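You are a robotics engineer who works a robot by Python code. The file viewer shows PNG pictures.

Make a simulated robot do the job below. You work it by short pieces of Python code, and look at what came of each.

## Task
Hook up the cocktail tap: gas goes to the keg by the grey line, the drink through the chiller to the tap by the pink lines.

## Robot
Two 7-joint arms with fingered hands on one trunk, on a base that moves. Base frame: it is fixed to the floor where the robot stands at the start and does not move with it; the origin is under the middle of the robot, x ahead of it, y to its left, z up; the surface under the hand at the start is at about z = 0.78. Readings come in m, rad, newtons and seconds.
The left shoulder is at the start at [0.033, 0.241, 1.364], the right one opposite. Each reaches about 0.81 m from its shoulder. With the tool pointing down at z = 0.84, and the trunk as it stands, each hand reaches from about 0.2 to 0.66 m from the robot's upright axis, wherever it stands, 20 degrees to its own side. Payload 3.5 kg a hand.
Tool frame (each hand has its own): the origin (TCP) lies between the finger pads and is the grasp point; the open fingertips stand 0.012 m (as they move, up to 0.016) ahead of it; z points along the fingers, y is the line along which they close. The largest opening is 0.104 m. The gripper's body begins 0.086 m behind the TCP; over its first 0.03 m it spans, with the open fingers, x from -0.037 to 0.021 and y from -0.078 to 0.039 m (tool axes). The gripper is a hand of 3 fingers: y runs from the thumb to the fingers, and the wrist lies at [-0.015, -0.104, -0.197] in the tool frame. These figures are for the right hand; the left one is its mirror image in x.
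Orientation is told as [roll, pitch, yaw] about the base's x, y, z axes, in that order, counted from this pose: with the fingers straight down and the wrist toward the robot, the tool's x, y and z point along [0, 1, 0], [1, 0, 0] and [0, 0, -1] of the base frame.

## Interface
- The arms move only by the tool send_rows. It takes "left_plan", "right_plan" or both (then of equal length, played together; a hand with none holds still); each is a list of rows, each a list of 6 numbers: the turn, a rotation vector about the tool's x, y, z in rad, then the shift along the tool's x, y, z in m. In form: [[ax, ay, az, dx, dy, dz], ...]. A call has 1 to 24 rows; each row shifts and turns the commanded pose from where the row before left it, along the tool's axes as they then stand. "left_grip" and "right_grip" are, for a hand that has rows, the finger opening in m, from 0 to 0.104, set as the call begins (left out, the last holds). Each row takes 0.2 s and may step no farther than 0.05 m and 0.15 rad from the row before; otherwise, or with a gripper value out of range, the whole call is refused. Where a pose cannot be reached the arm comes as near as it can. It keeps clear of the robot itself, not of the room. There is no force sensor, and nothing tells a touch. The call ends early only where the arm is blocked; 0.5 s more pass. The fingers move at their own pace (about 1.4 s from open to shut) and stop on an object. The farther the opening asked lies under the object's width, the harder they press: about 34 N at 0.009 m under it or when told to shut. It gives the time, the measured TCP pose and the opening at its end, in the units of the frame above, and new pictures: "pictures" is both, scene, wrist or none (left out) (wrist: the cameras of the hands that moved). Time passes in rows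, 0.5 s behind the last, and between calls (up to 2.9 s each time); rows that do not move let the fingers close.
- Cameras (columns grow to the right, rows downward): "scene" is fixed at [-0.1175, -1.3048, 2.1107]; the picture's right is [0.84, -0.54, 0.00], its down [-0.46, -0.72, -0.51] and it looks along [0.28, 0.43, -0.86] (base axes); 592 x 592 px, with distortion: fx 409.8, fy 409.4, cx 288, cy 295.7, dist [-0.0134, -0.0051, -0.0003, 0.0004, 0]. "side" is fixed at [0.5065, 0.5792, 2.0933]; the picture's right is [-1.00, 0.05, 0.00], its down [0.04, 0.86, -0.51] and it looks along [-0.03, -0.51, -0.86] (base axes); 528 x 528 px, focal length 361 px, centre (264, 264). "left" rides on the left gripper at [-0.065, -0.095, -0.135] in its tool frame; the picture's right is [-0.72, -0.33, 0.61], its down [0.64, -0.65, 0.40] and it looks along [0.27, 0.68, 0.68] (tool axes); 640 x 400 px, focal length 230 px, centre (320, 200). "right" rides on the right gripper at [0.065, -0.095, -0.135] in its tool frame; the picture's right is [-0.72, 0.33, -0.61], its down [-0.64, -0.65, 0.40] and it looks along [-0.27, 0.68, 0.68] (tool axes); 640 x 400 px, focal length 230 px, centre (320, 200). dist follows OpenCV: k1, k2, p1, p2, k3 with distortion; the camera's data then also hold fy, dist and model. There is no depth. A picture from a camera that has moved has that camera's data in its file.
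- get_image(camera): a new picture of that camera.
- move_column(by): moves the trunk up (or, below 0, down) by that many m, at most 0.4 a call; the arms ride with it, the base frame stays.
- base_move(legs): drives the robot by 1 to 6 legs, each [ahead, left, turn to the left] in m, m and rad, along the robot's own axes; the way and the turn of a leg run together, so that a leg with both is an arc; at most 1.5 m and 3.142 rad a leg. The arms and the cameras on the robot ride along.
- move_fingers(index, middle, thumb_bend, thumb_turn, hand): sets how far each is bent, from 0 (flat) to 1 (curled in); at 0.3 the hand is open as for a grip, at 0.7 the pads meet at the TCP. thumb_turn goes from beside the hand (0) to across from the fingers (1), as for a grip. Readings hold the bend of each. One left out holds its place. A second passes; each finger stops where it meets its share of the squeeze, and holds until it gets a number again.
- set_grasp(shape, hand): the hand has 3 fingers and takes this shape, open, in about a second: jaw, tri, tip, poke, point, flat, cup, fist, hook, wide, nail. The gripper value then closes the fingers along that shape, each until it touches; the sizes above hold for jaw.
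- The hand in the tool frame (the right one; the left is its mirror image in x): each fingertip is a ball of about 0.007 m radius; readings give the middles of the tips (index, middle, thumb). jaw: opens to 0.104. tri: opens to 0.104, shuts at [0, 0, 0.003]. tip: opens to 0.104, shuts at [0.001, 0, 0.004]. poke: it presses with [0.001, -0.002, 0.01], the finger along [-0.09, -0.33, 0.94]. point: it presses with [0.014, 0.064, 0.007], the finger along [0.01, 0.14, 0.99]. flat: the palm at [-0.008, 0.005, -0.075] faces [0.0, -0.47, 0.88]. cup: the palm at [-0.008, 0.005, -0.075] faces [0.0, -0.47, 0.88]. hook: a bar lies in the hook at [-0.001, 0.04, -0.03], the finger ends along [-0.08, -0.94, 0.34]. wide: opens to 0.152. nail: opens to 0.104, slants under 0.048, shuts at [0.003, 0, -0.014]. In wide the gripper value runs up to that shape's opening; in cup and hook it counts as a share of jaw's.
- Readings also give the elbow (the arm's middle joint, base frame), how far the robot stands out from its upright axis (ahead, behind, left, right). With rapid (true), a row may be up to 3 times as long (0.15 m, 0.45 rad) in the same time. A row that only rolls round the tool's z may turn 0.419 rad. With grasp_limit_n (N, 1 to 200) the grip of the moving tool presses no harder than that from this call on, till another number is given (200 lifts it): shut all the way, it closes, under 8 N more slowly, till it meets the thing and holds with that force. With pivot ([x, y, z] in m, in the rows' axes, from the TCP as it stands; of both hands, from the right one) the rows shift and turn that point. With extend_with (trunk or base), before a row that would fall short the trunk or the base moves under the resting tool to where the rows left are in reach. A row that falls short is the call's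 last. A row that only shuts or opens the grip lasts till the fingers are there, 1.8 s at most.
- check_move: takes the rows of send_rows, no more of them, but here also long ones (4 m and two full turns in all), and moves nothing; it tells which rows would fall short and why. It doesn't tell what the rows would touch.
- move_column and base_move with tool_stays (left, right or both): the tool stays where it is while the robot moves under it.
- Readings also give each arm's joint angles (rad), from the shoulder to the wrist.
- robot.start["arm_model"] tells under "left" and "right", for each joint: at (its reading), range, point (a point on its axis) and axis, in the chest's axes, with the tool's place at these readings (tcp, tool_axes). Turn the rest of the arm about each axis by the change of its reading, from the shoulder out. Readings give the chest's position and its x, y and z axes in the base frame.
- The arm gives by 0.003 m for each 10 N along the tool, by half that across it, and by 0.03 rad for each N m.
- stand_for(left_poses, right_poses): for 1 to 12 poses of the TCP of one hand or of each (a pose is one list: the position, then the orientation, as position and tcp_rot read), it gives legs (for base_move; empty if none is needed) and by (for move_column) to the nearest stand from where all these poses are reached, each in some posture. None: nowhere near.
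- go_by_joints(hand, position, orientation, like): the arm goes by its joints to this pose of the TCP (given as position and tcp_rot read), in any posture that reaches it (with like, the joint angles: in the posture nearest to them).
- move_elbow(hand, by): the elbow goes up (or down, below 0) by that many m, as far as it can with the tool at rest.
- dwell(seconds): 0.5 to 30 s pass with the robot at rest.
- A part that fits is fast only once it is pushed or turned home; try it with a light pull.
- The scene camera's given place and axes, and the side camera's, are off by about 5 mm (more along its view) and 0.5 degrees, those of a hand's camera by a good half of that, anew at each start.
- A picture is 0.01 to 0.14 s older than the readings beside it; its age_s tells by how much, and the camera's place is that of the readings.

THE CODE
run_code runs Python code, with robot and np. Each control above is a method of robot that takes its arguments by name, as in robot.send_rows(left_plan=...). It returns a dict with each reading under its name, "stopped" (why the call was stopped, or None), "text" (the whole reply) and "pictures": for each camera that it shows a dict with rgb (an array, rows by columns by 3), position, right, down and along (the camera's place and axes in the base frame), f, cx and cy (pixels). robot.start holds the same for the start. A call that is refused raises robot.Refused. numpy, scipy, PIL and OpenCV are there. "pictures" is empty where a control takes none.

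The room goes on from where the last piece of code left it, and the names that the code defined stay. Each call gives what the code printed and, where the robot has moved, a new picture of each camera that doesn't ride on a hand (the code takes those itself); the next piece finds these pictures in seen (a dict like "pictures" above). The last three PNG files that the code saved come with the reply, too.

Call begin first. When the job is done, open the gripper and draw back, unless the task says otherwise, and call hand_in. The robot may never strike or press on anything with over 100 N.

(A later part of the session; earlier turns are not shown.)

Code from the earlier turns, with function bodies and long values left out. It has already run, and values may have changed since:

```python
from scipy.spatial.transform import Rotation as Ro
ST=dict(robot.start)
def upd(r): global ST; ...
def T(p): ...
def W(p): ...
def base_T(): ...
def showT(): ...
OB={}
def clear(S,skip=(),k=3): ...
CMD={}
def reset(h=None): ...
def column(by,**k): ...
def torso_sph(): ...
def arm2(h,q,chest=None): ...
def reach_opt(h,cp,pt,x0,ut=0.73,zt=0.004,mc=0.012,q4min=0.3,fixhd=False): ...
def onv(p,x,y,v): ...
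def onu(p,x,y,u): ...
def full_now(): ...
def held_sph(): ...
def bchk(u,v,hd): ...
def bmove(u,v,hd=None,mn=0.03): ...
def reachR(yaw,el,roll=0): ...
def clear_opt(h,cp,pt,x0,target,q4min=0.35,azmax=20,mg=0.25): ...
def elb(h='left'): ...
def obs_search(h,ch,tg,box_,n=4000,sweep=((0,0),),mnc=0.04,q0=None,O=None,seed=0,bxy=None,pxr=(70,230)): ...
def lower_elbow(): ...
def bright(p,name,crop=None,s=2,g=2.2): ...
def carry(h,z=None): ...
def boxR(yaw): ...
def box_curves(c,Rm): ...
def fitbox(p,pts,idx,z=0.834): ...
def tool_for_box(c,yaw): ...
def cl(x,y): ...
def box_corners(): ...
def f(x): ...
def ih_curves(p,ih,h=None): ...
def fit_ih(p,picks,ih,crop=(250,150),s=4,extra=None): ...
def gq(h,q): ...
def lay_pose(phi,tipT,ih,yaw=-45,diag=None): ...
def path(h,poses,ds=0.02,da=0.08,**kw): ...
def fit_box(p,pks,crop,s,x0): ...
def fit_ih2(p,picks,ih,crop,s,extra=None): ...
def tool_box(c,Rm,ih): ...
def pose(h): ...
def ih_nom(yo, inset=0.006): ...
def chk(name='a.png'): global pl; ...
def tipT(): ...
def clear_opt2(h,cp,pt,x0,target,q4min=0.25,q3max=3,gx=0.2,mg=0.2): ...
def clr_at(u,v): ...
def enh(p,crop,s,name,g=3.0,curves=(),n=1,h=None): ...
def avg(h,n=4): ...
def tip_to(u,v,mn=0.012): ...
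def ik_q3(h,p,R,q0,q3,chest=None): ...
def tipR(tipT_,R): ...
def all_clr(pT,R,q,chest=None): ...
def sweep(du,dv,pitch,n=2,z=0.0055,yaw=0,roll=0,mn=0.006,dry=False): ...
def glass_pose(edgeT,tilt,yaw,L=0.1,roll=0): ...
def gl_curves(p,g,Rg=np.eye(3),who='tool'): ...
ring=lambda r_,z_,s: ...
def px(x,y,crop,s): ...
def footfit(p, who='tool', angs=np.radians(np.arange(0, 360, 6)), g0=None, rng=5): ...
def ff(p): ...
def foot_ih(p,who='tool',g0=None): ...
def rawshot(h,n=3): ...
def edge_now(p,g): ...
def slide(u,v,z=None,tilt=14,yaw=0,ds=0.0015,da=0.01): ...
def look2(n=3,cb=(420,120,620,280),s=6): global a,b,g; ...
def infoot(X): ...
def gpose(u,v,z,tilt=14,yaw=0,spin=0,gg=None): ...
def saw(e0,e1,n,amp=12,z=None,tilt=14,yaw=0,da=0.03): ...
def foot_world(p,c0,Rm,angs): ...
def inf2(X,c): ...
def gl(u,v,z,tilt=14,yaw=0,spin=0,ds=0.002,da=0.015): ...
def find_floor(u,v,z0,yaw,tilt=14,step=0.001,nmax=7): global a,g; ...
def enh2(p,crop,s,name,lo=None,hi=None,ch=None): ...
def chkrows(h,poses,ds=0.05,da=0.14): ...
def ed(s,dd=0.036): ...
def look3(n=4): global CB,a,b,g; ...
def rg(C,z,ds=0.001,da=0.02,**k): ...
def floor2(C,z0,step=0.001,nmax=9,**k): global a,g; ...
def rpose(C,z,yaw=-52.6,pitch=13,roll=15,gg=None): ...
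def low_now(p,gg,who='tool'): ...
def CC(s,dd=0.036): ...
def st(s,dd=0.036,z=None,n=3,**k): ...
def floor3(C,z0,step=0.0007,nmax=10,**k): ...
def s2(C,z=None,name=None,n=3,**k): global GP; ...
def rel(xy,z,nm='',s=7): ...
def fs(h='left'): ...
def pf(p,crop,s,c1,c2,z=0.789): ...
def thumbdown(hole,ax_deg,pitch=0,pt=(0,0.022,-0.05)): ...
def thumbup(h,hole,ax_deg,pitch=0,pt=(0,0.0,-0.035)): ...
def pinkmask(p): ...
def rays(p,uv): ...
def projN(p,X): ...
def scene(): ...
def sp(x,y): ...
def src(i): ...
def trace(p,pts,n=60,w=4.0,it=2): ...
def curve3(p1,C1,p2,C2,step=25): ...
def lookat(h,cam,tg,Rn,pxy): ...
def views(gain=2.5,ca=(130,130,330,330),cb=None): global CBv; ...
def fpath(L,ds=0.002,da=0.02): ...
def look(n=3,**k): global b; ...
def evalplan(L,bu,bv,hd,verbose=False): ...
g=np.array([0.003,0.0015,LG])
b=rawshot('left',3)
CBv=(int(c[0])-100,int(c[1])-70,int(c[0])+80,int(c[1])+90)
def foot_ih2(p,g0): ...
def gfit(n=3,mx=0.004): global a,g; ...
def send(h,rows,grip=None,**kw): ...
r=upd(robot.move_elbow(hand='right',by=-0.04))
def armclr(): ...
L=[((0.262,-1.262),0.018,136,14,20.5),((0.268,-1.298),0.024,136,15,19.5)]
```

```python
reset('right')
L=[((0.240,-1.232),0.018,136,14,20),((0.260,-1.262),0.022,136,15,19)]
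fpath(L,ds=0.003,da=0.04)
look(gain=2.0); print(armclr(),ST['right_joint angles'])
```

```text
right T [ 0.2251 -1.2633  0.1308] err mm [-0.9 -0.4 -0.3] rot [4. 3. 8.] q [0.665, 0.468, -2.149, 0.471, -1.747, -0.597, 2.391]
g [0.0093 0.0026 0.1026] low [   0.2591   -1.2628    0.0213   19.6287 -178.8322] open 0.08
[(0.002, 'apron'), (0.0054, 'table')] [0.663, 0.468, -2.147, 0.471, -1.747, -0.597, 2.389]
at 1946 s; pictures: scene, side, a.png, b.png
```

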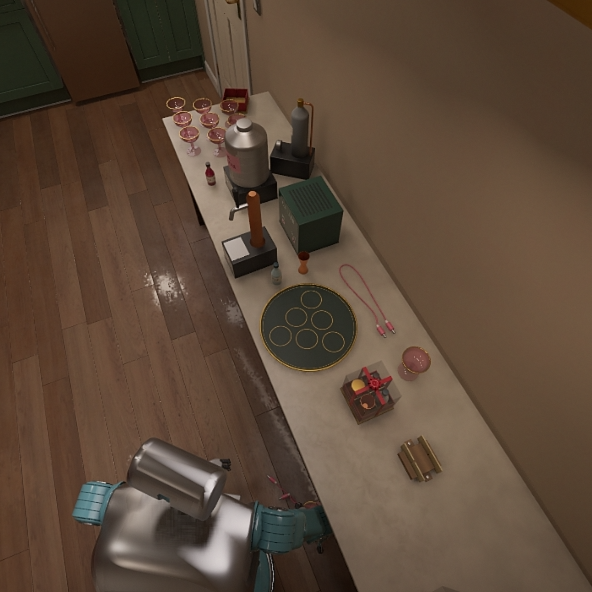

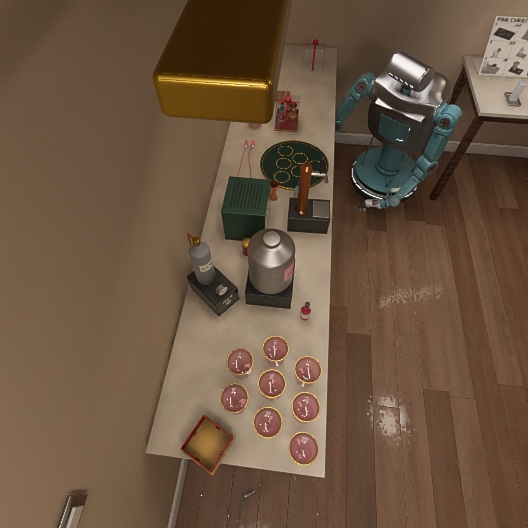

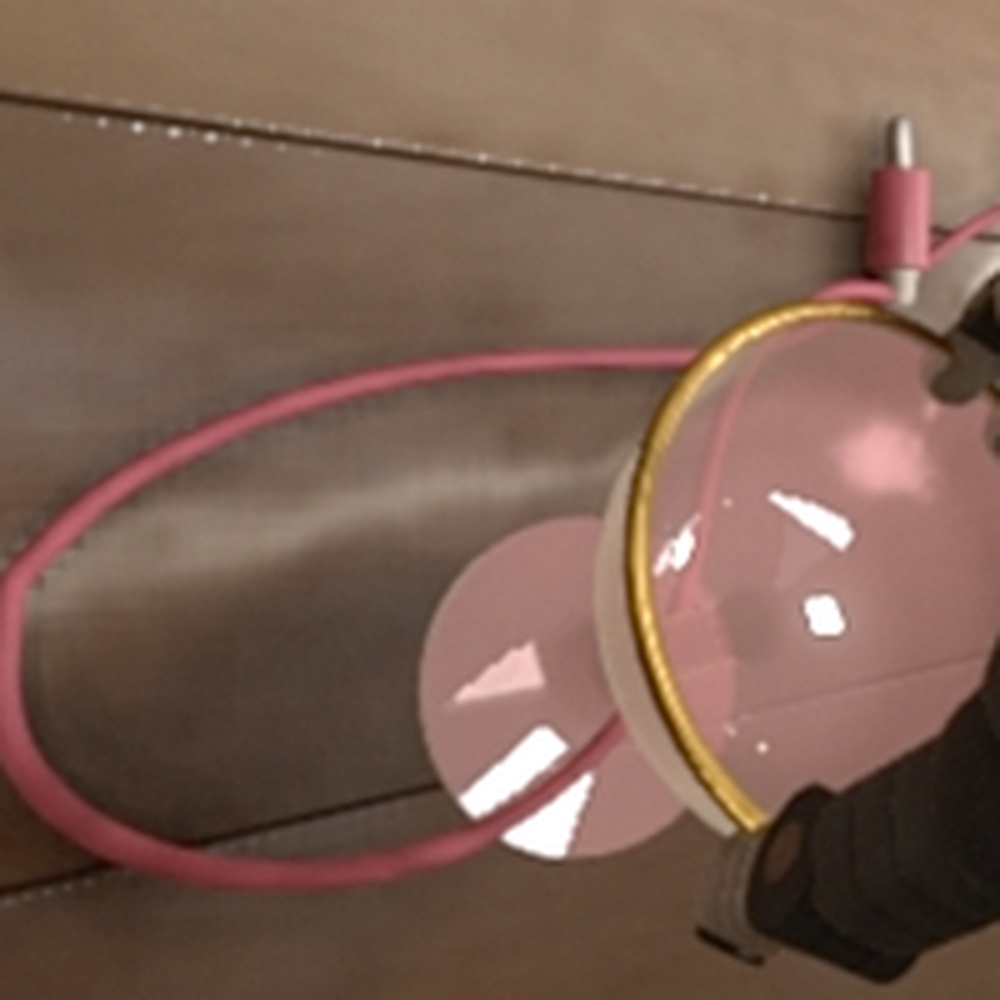

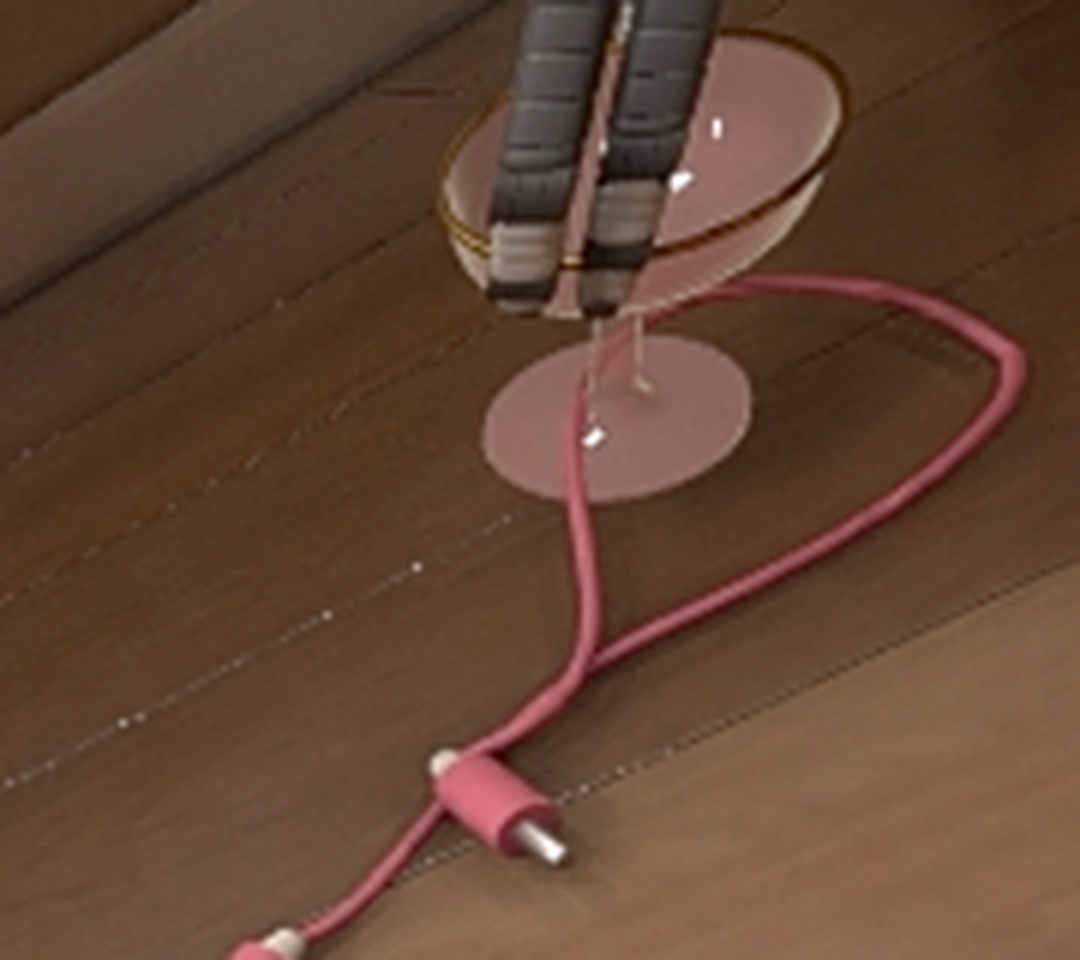

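```python
def bshift(du,dv,**k):
    (u0,v0),h0=base_T(); d=Ro.from_euler('z',-h0).apply([du,dv,0])
    r=upd(robot.base_move(legs=[[float(d[0]),float(d[1]),0]],**k)); reset()
    print('base',base_T()[0],round(np.degrees(base_T()[1]),1),r['stopped'])
bshift(-0.012,-0.04)
look(gain=2.0); print(armclr(),ST['right_joint angles'])
```

```text
base [-0.236  -1.3608] 59.8 None
g [0.0104 0.0034 0.1026] low [   0.2479   -1.3026    0.0211   18.886  -179.2969] open 0.0798
[(0.0114, 'apron'), (0.0146, 'table')] [0.665, 0.468, -2.147, 0.471, -1.747, -0.595, 2.389]
at 1948 s; pictures: scene, side, a.png, b.png
```

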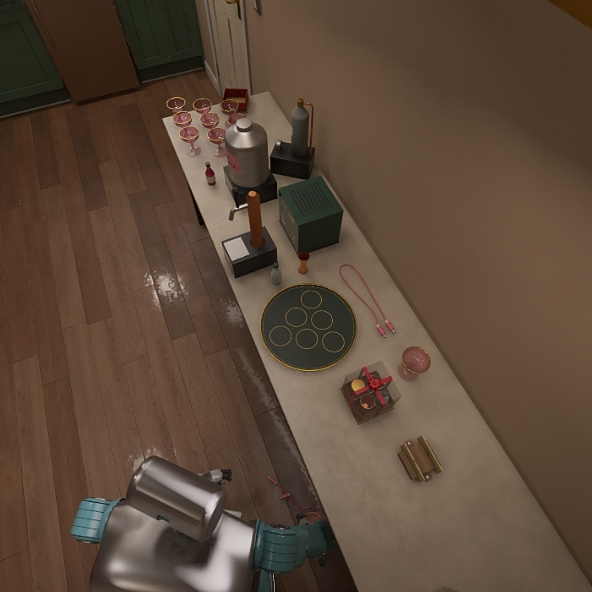

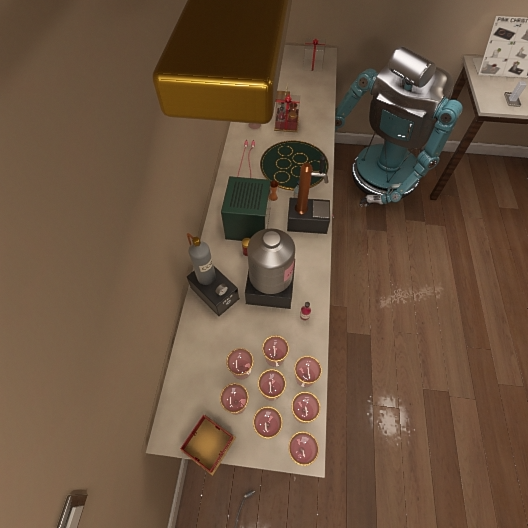

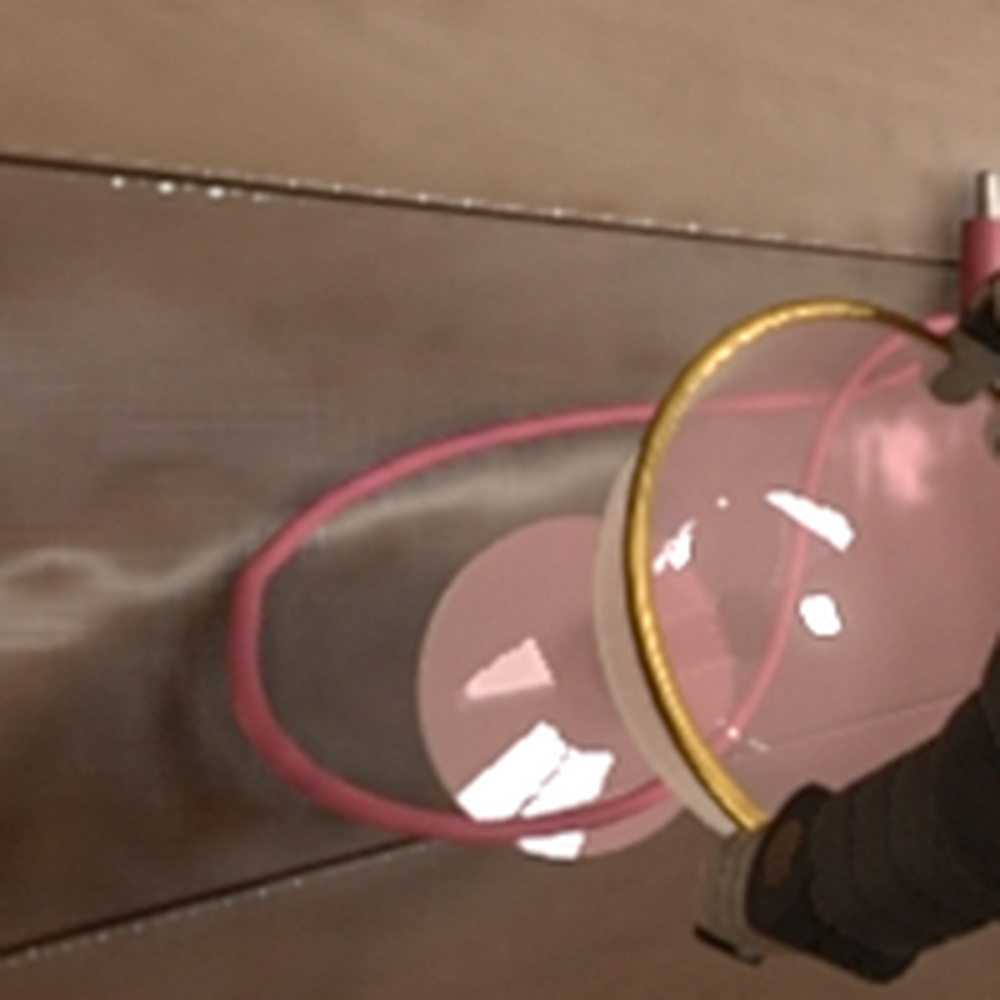

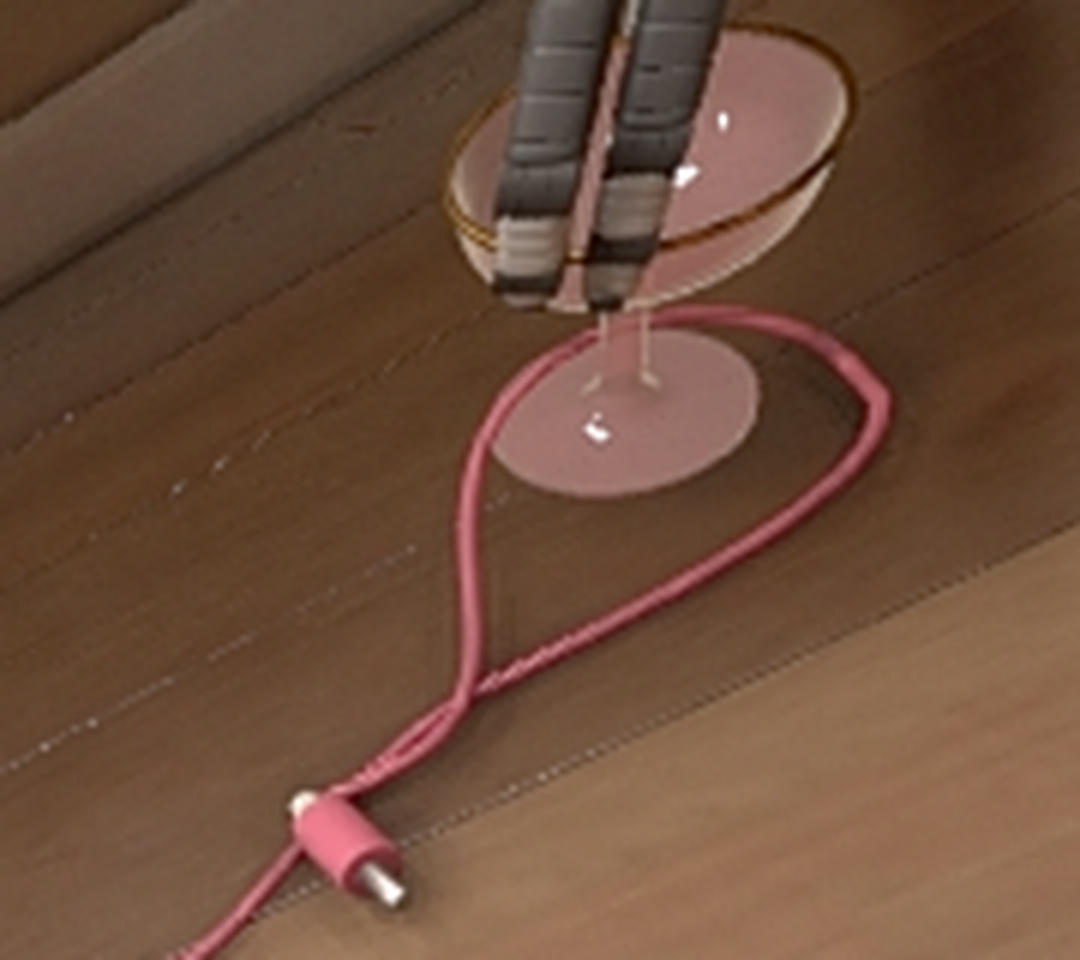

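```python
WR=np.array([-0.015,-0.104,-0.197])
def swingw(az,deg,dz=0,da=0.015,n=None):
    p0,Ra,_=CMD['right']; w=p0+Ra@WR
    ax=W(np.array([np.sin(np.radians(az)),-np.cos(np.radians(az)),0])); n=n or max(2,int(abs(deg)/3)+1); ps=[]
    for t in np.linspace(0,1,n+1)[1:]:
        Rr=Ro.from_rotvec(ax*np.radians(deg)*t).as_matrix(); ps.append((T(w+Rr@(p0-w))+[0,0,dz*t],Rr@Ra))
    print('foot ->',(ps[-1][0]+T(ps[-1][1]@g)).round(4))
    return path('right',ps,ds=0.003,da=da)
swingw(-15,4.5)
look(gain=2.0); print(armclr(),ST['right_joint angles'])
```

```text
foot -> [ 0.2699 -1.3088  0.0348]
right T [ 0.2282 -1.3081  0.13  ] err mm [-1.7 -0.1  0.1] rot [-2. -0.  4.] q [0.654, 0.478, -2.087, 0.482, -1.682, -0.553, 2.253]
g [0.0102 0.0023 0.1026] low [  0.2702  -1.309    0.0214  23.6203 177.1094] open 0.0798
[(0.0106, 'apron'), (0.0139, 'table')] [0.654, 0.478, -2.087, 0.482, -1.682, -0.553, 2.253]
at 1950 s; pictures: scene, side, a.png, b.png
```

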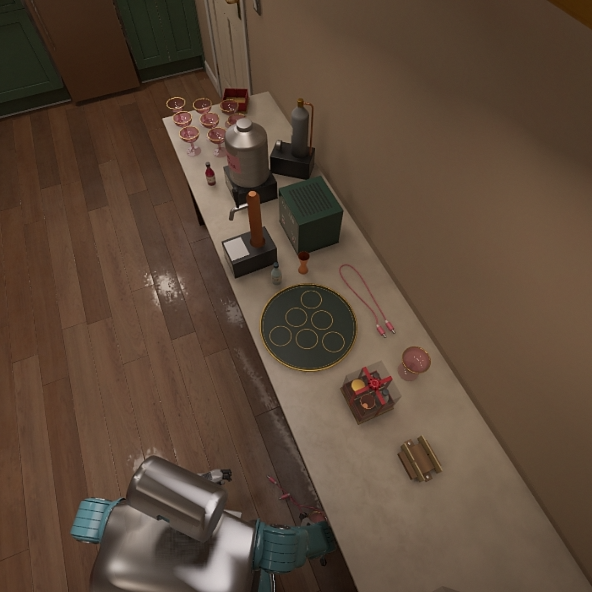

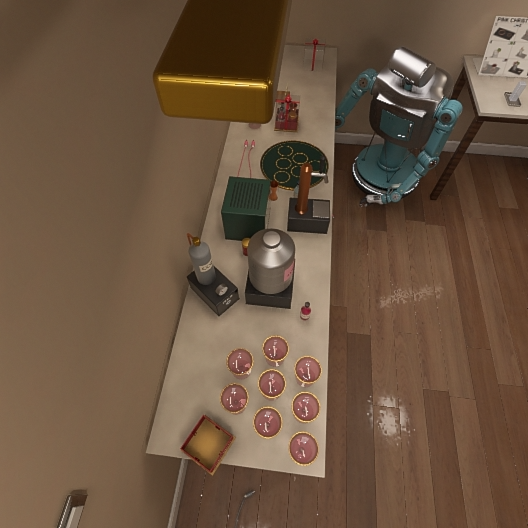

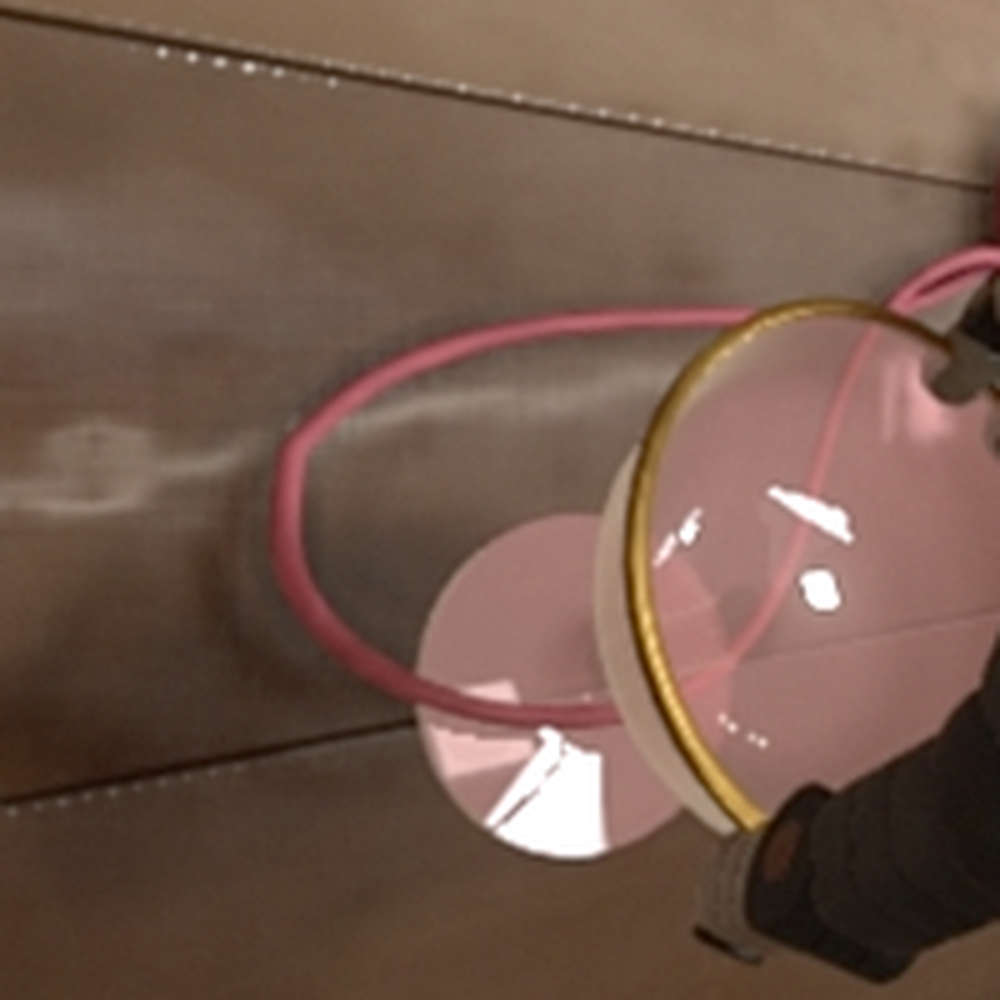

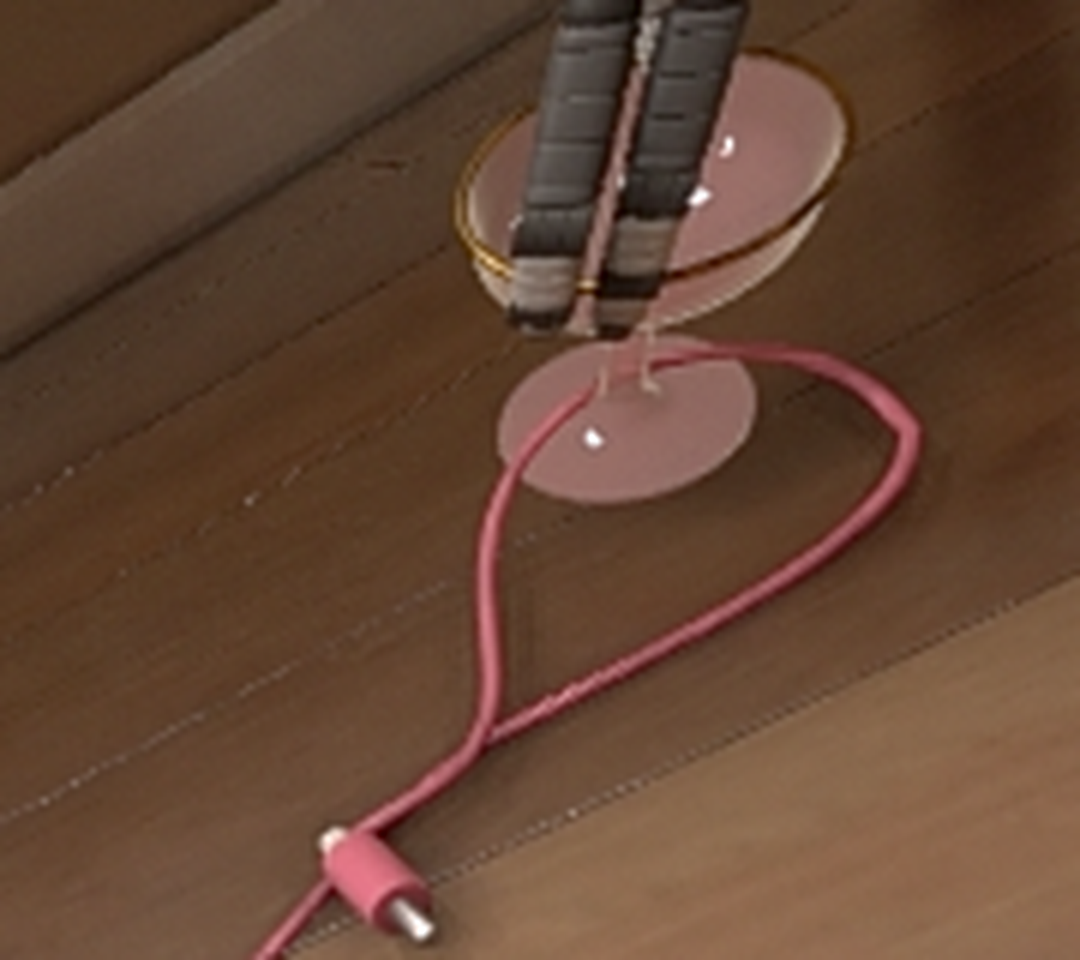

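```python
swingw(-100,8)
look(gain=2.0); print(armclr(),ST['right_joint angles'])
```

```text
foot -> [ 0.2631 -1.3521  0.0274]
right T [ 0.2243 -1.337   0.1213] err mm [-0.4  0.6 -0.7] rot [ 2. -2.  1.] q [0.661, 0.473, -2.124, 0.482, -1.698, -0.428, 2.309]
g [0.0091 0.0025 0.1026] low [  0.2635  -1.3501   0.0131  24.1983 160.6704] open 0.0798
[(0.0108, 'apron'), (0.0141, 'table')] [0.661, 0.473, -2.124, 0.482, -1.698, -0.429, 2.309]
at 1953 s; pictures: scene, side, a.png, b.png
```

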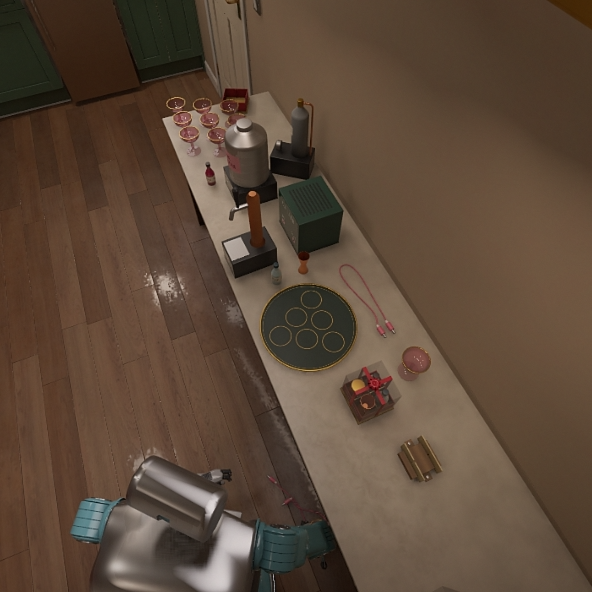

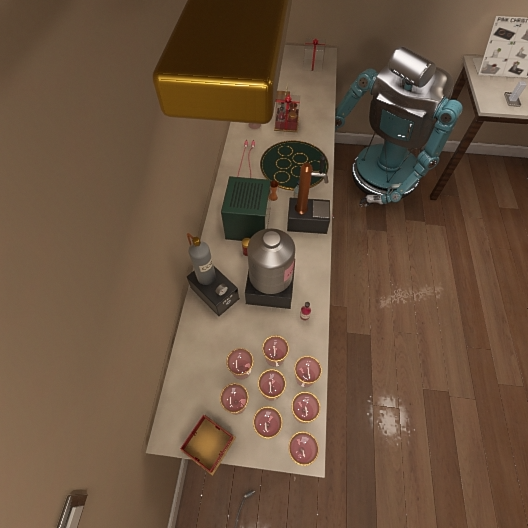

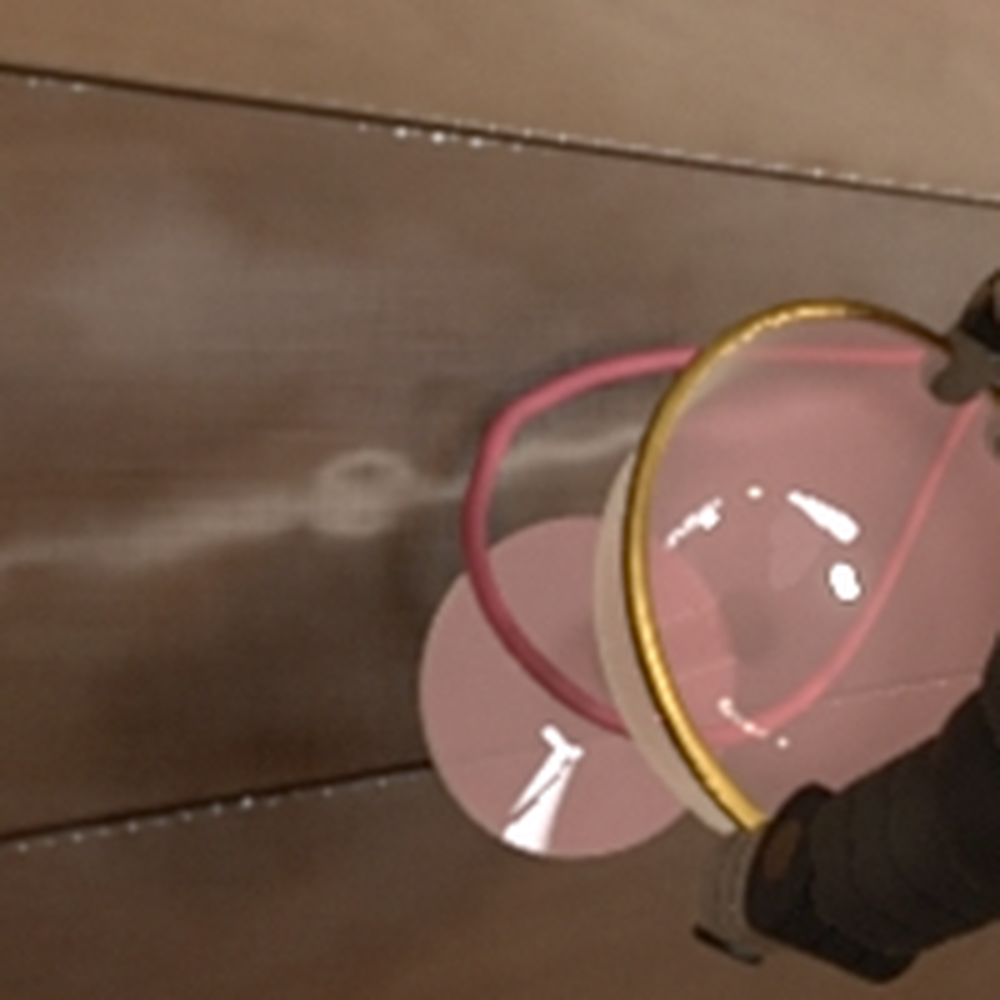

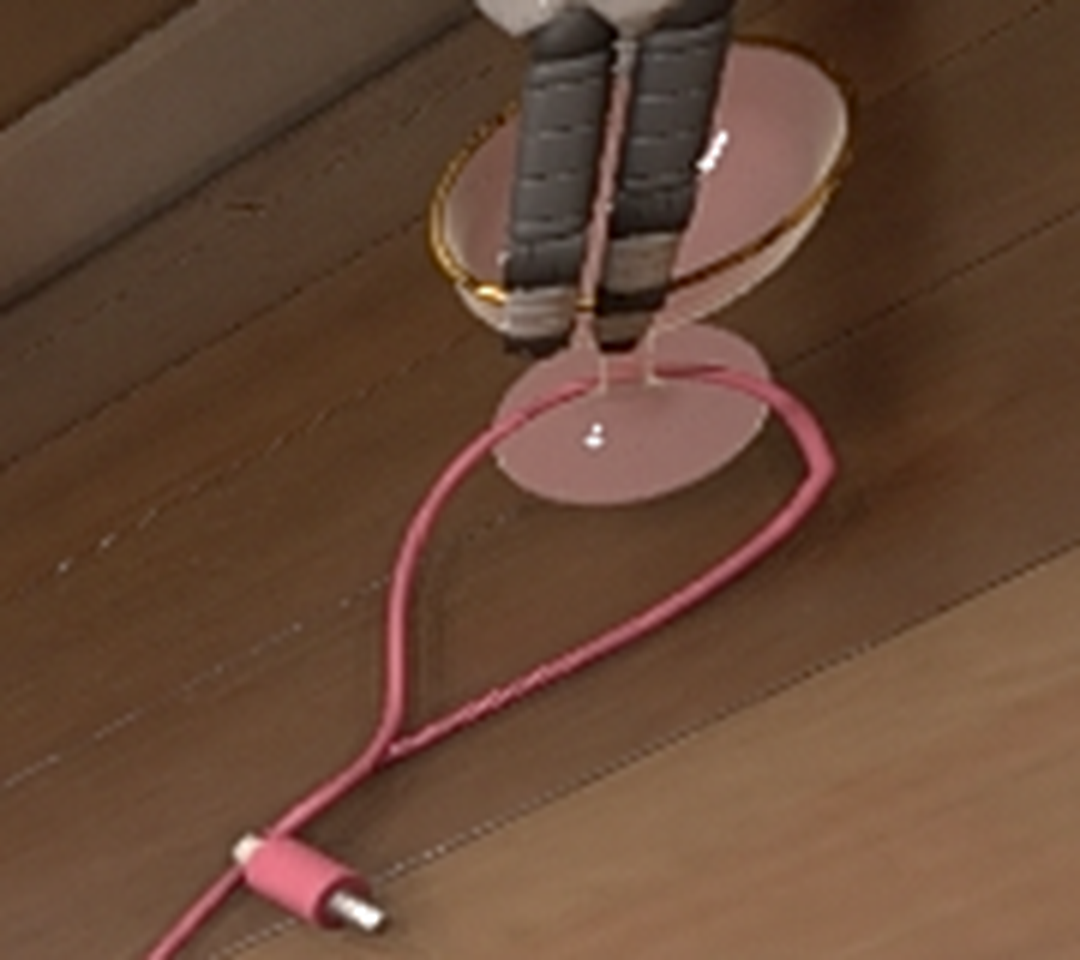

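```python
swingw(-80,3)
bshift(-0.028,-0.016)
look(gain=2.0); print(armclr(),ST['right_joint angles'],clr_at(*base_T()[0]))
```

```text
foot -> [ 0.2665 -1.3674  0.0271]
right T [ 0.226  -1.3487  0.1209] err mm [-0.7  0.3  0.6] rot [-0. -2.  2.] q [0.665, 0.482, -2.119, 0.497, -1.682, -0.37, 2.283]
base [-0.2621 -1.3772] 60.0 None
g [0.0084 0.0026 0.1026] low [  0.2395  -1.3829   0.0128  25.9032 155.8173] open 0.0801
[(0.0346, 'apron'), (0.039, 'table')] [0.665, 0.478, -2.121, 0.492, -1.686, -0.372, 2.29] [(-0.0016, 'pline'), (0.0346, 'apron'), (0.039, 'table')]
at 1956 s; pictures: scene, side, a.png, b.png
```

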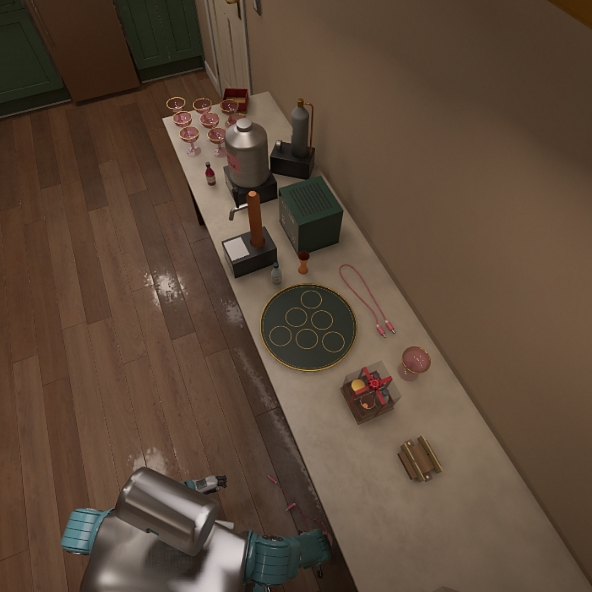

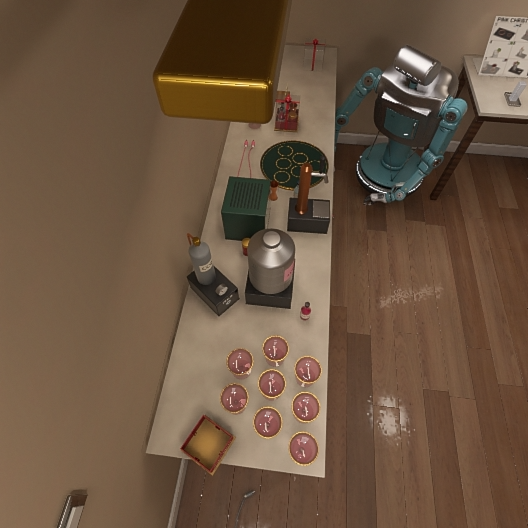

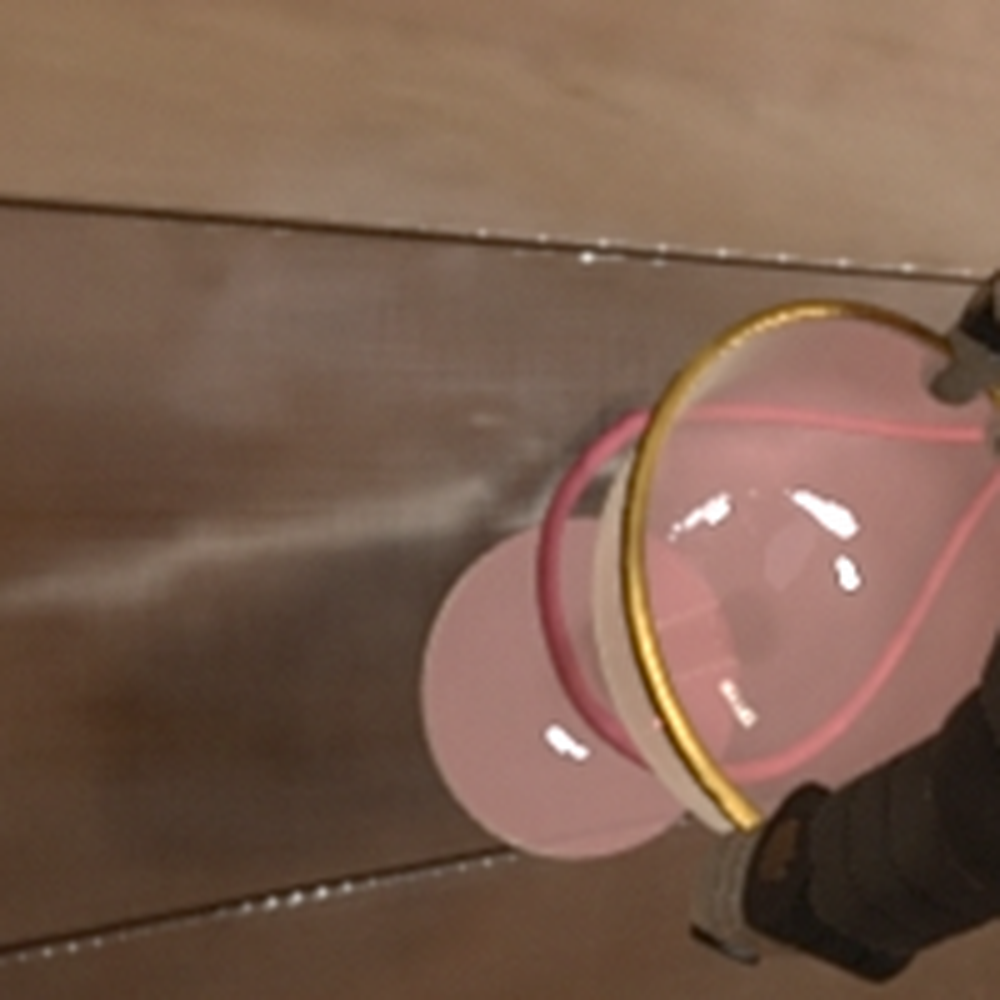

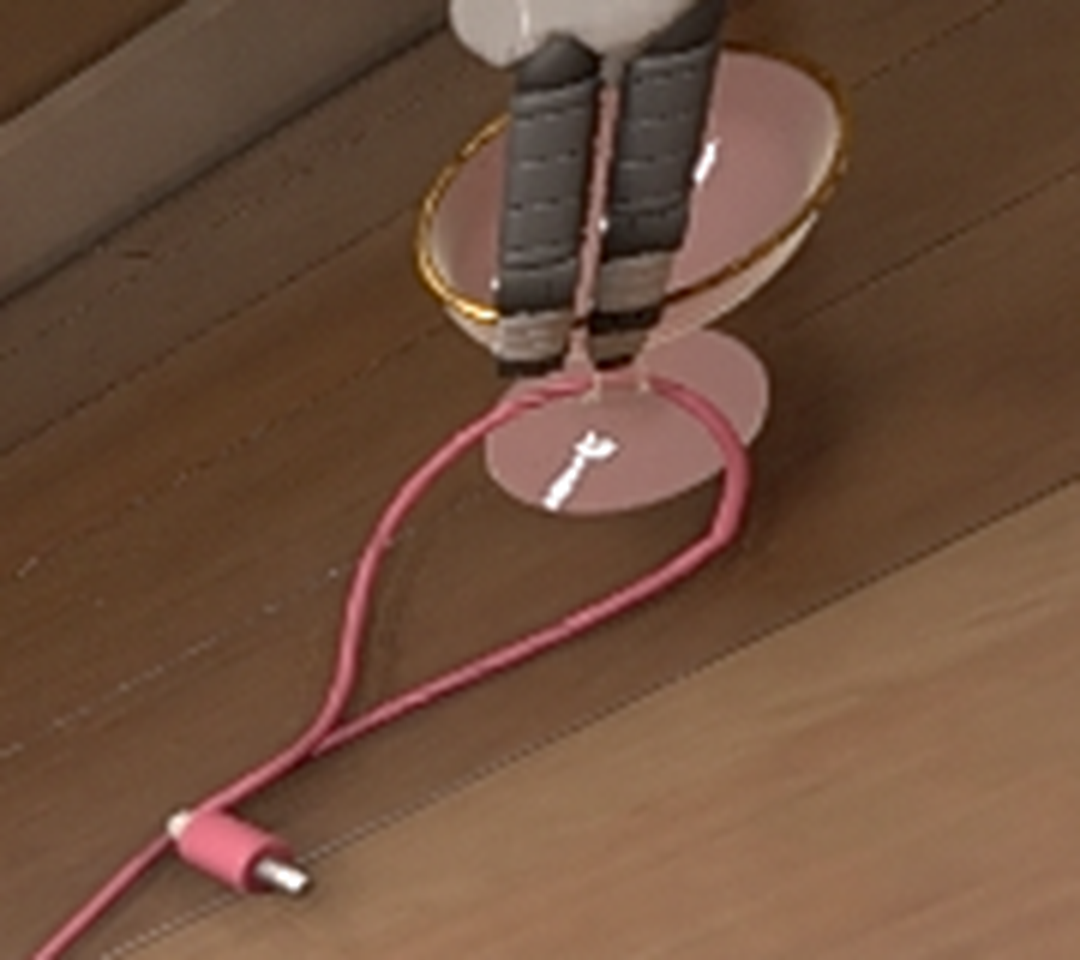

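```python
OB.pop('pline',None)
bshift(-0.03,0.0)
print(armclr(),clr_at(*base_T()[0]))
column(0.04); print(armclr(),ST['right_joint angles'])
look(gain=2.0); enh(b,CBv,6,'c.png',g=2.0)
column(0.04); print(armclr(),ST['right_joint angles'])
look(gain=2.0); showT()
```

```text
base [-0.294  -1.3764] 59.8 None
[(0.0597, 'apron'), (0.0639, 'table')] [(0.0597, 'apron'), (0.0639, 'table'), (0.1054, 't2')]
chest [-0.218  -1.2484  0.9475] None
[(0.054, 'table'), (0.06, 'apron')] [0.623, 0.469, -2.091, 0.464, -1.808, -0.344, 2.395]
g [0.0081 0.0021 0.1026] low [  0.2098  -1.3811   0.0538  26.1041 156.1023] open 0.0781
chest [-0.2279 -1.2649  0.9866] None
[(0.0543, 'table'), (0.0664, 'apron')] [0.592, 0.417, -2.189, 0.37, -1.883, -0.354, 2.578]
g [0.0088 0.002  0.1026] low [  0.2088  -1.3821   0.0937  26.0117 155.3094] open 0.0787
left T [-0.1233 -1.0295  0.2908] rpy [-11.5 -20.4   8.1] open 0.0151 q [0.541, 0.087, -0.871, 0.478, -0.539, 0.597, 0.721] elb [-0.3947 -1.0693  0.6791]
right T [ 0.1681 -1.363   0.2033] rpy [-13.2  25.4 136. ] open 0.0787 q [0.592, 0.419, -2.189, 0.372, -1.883, -0.354, 2.576] elb [ 0.1019 -1.3785  0.6975]
base (array([-0.294 , -1.3764]), 1.043) chest [-0.2279 -1.2649  0.9867] t 1960.9
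at 1961 s; pictures: scene, side, c.png, a.png, b.png
```

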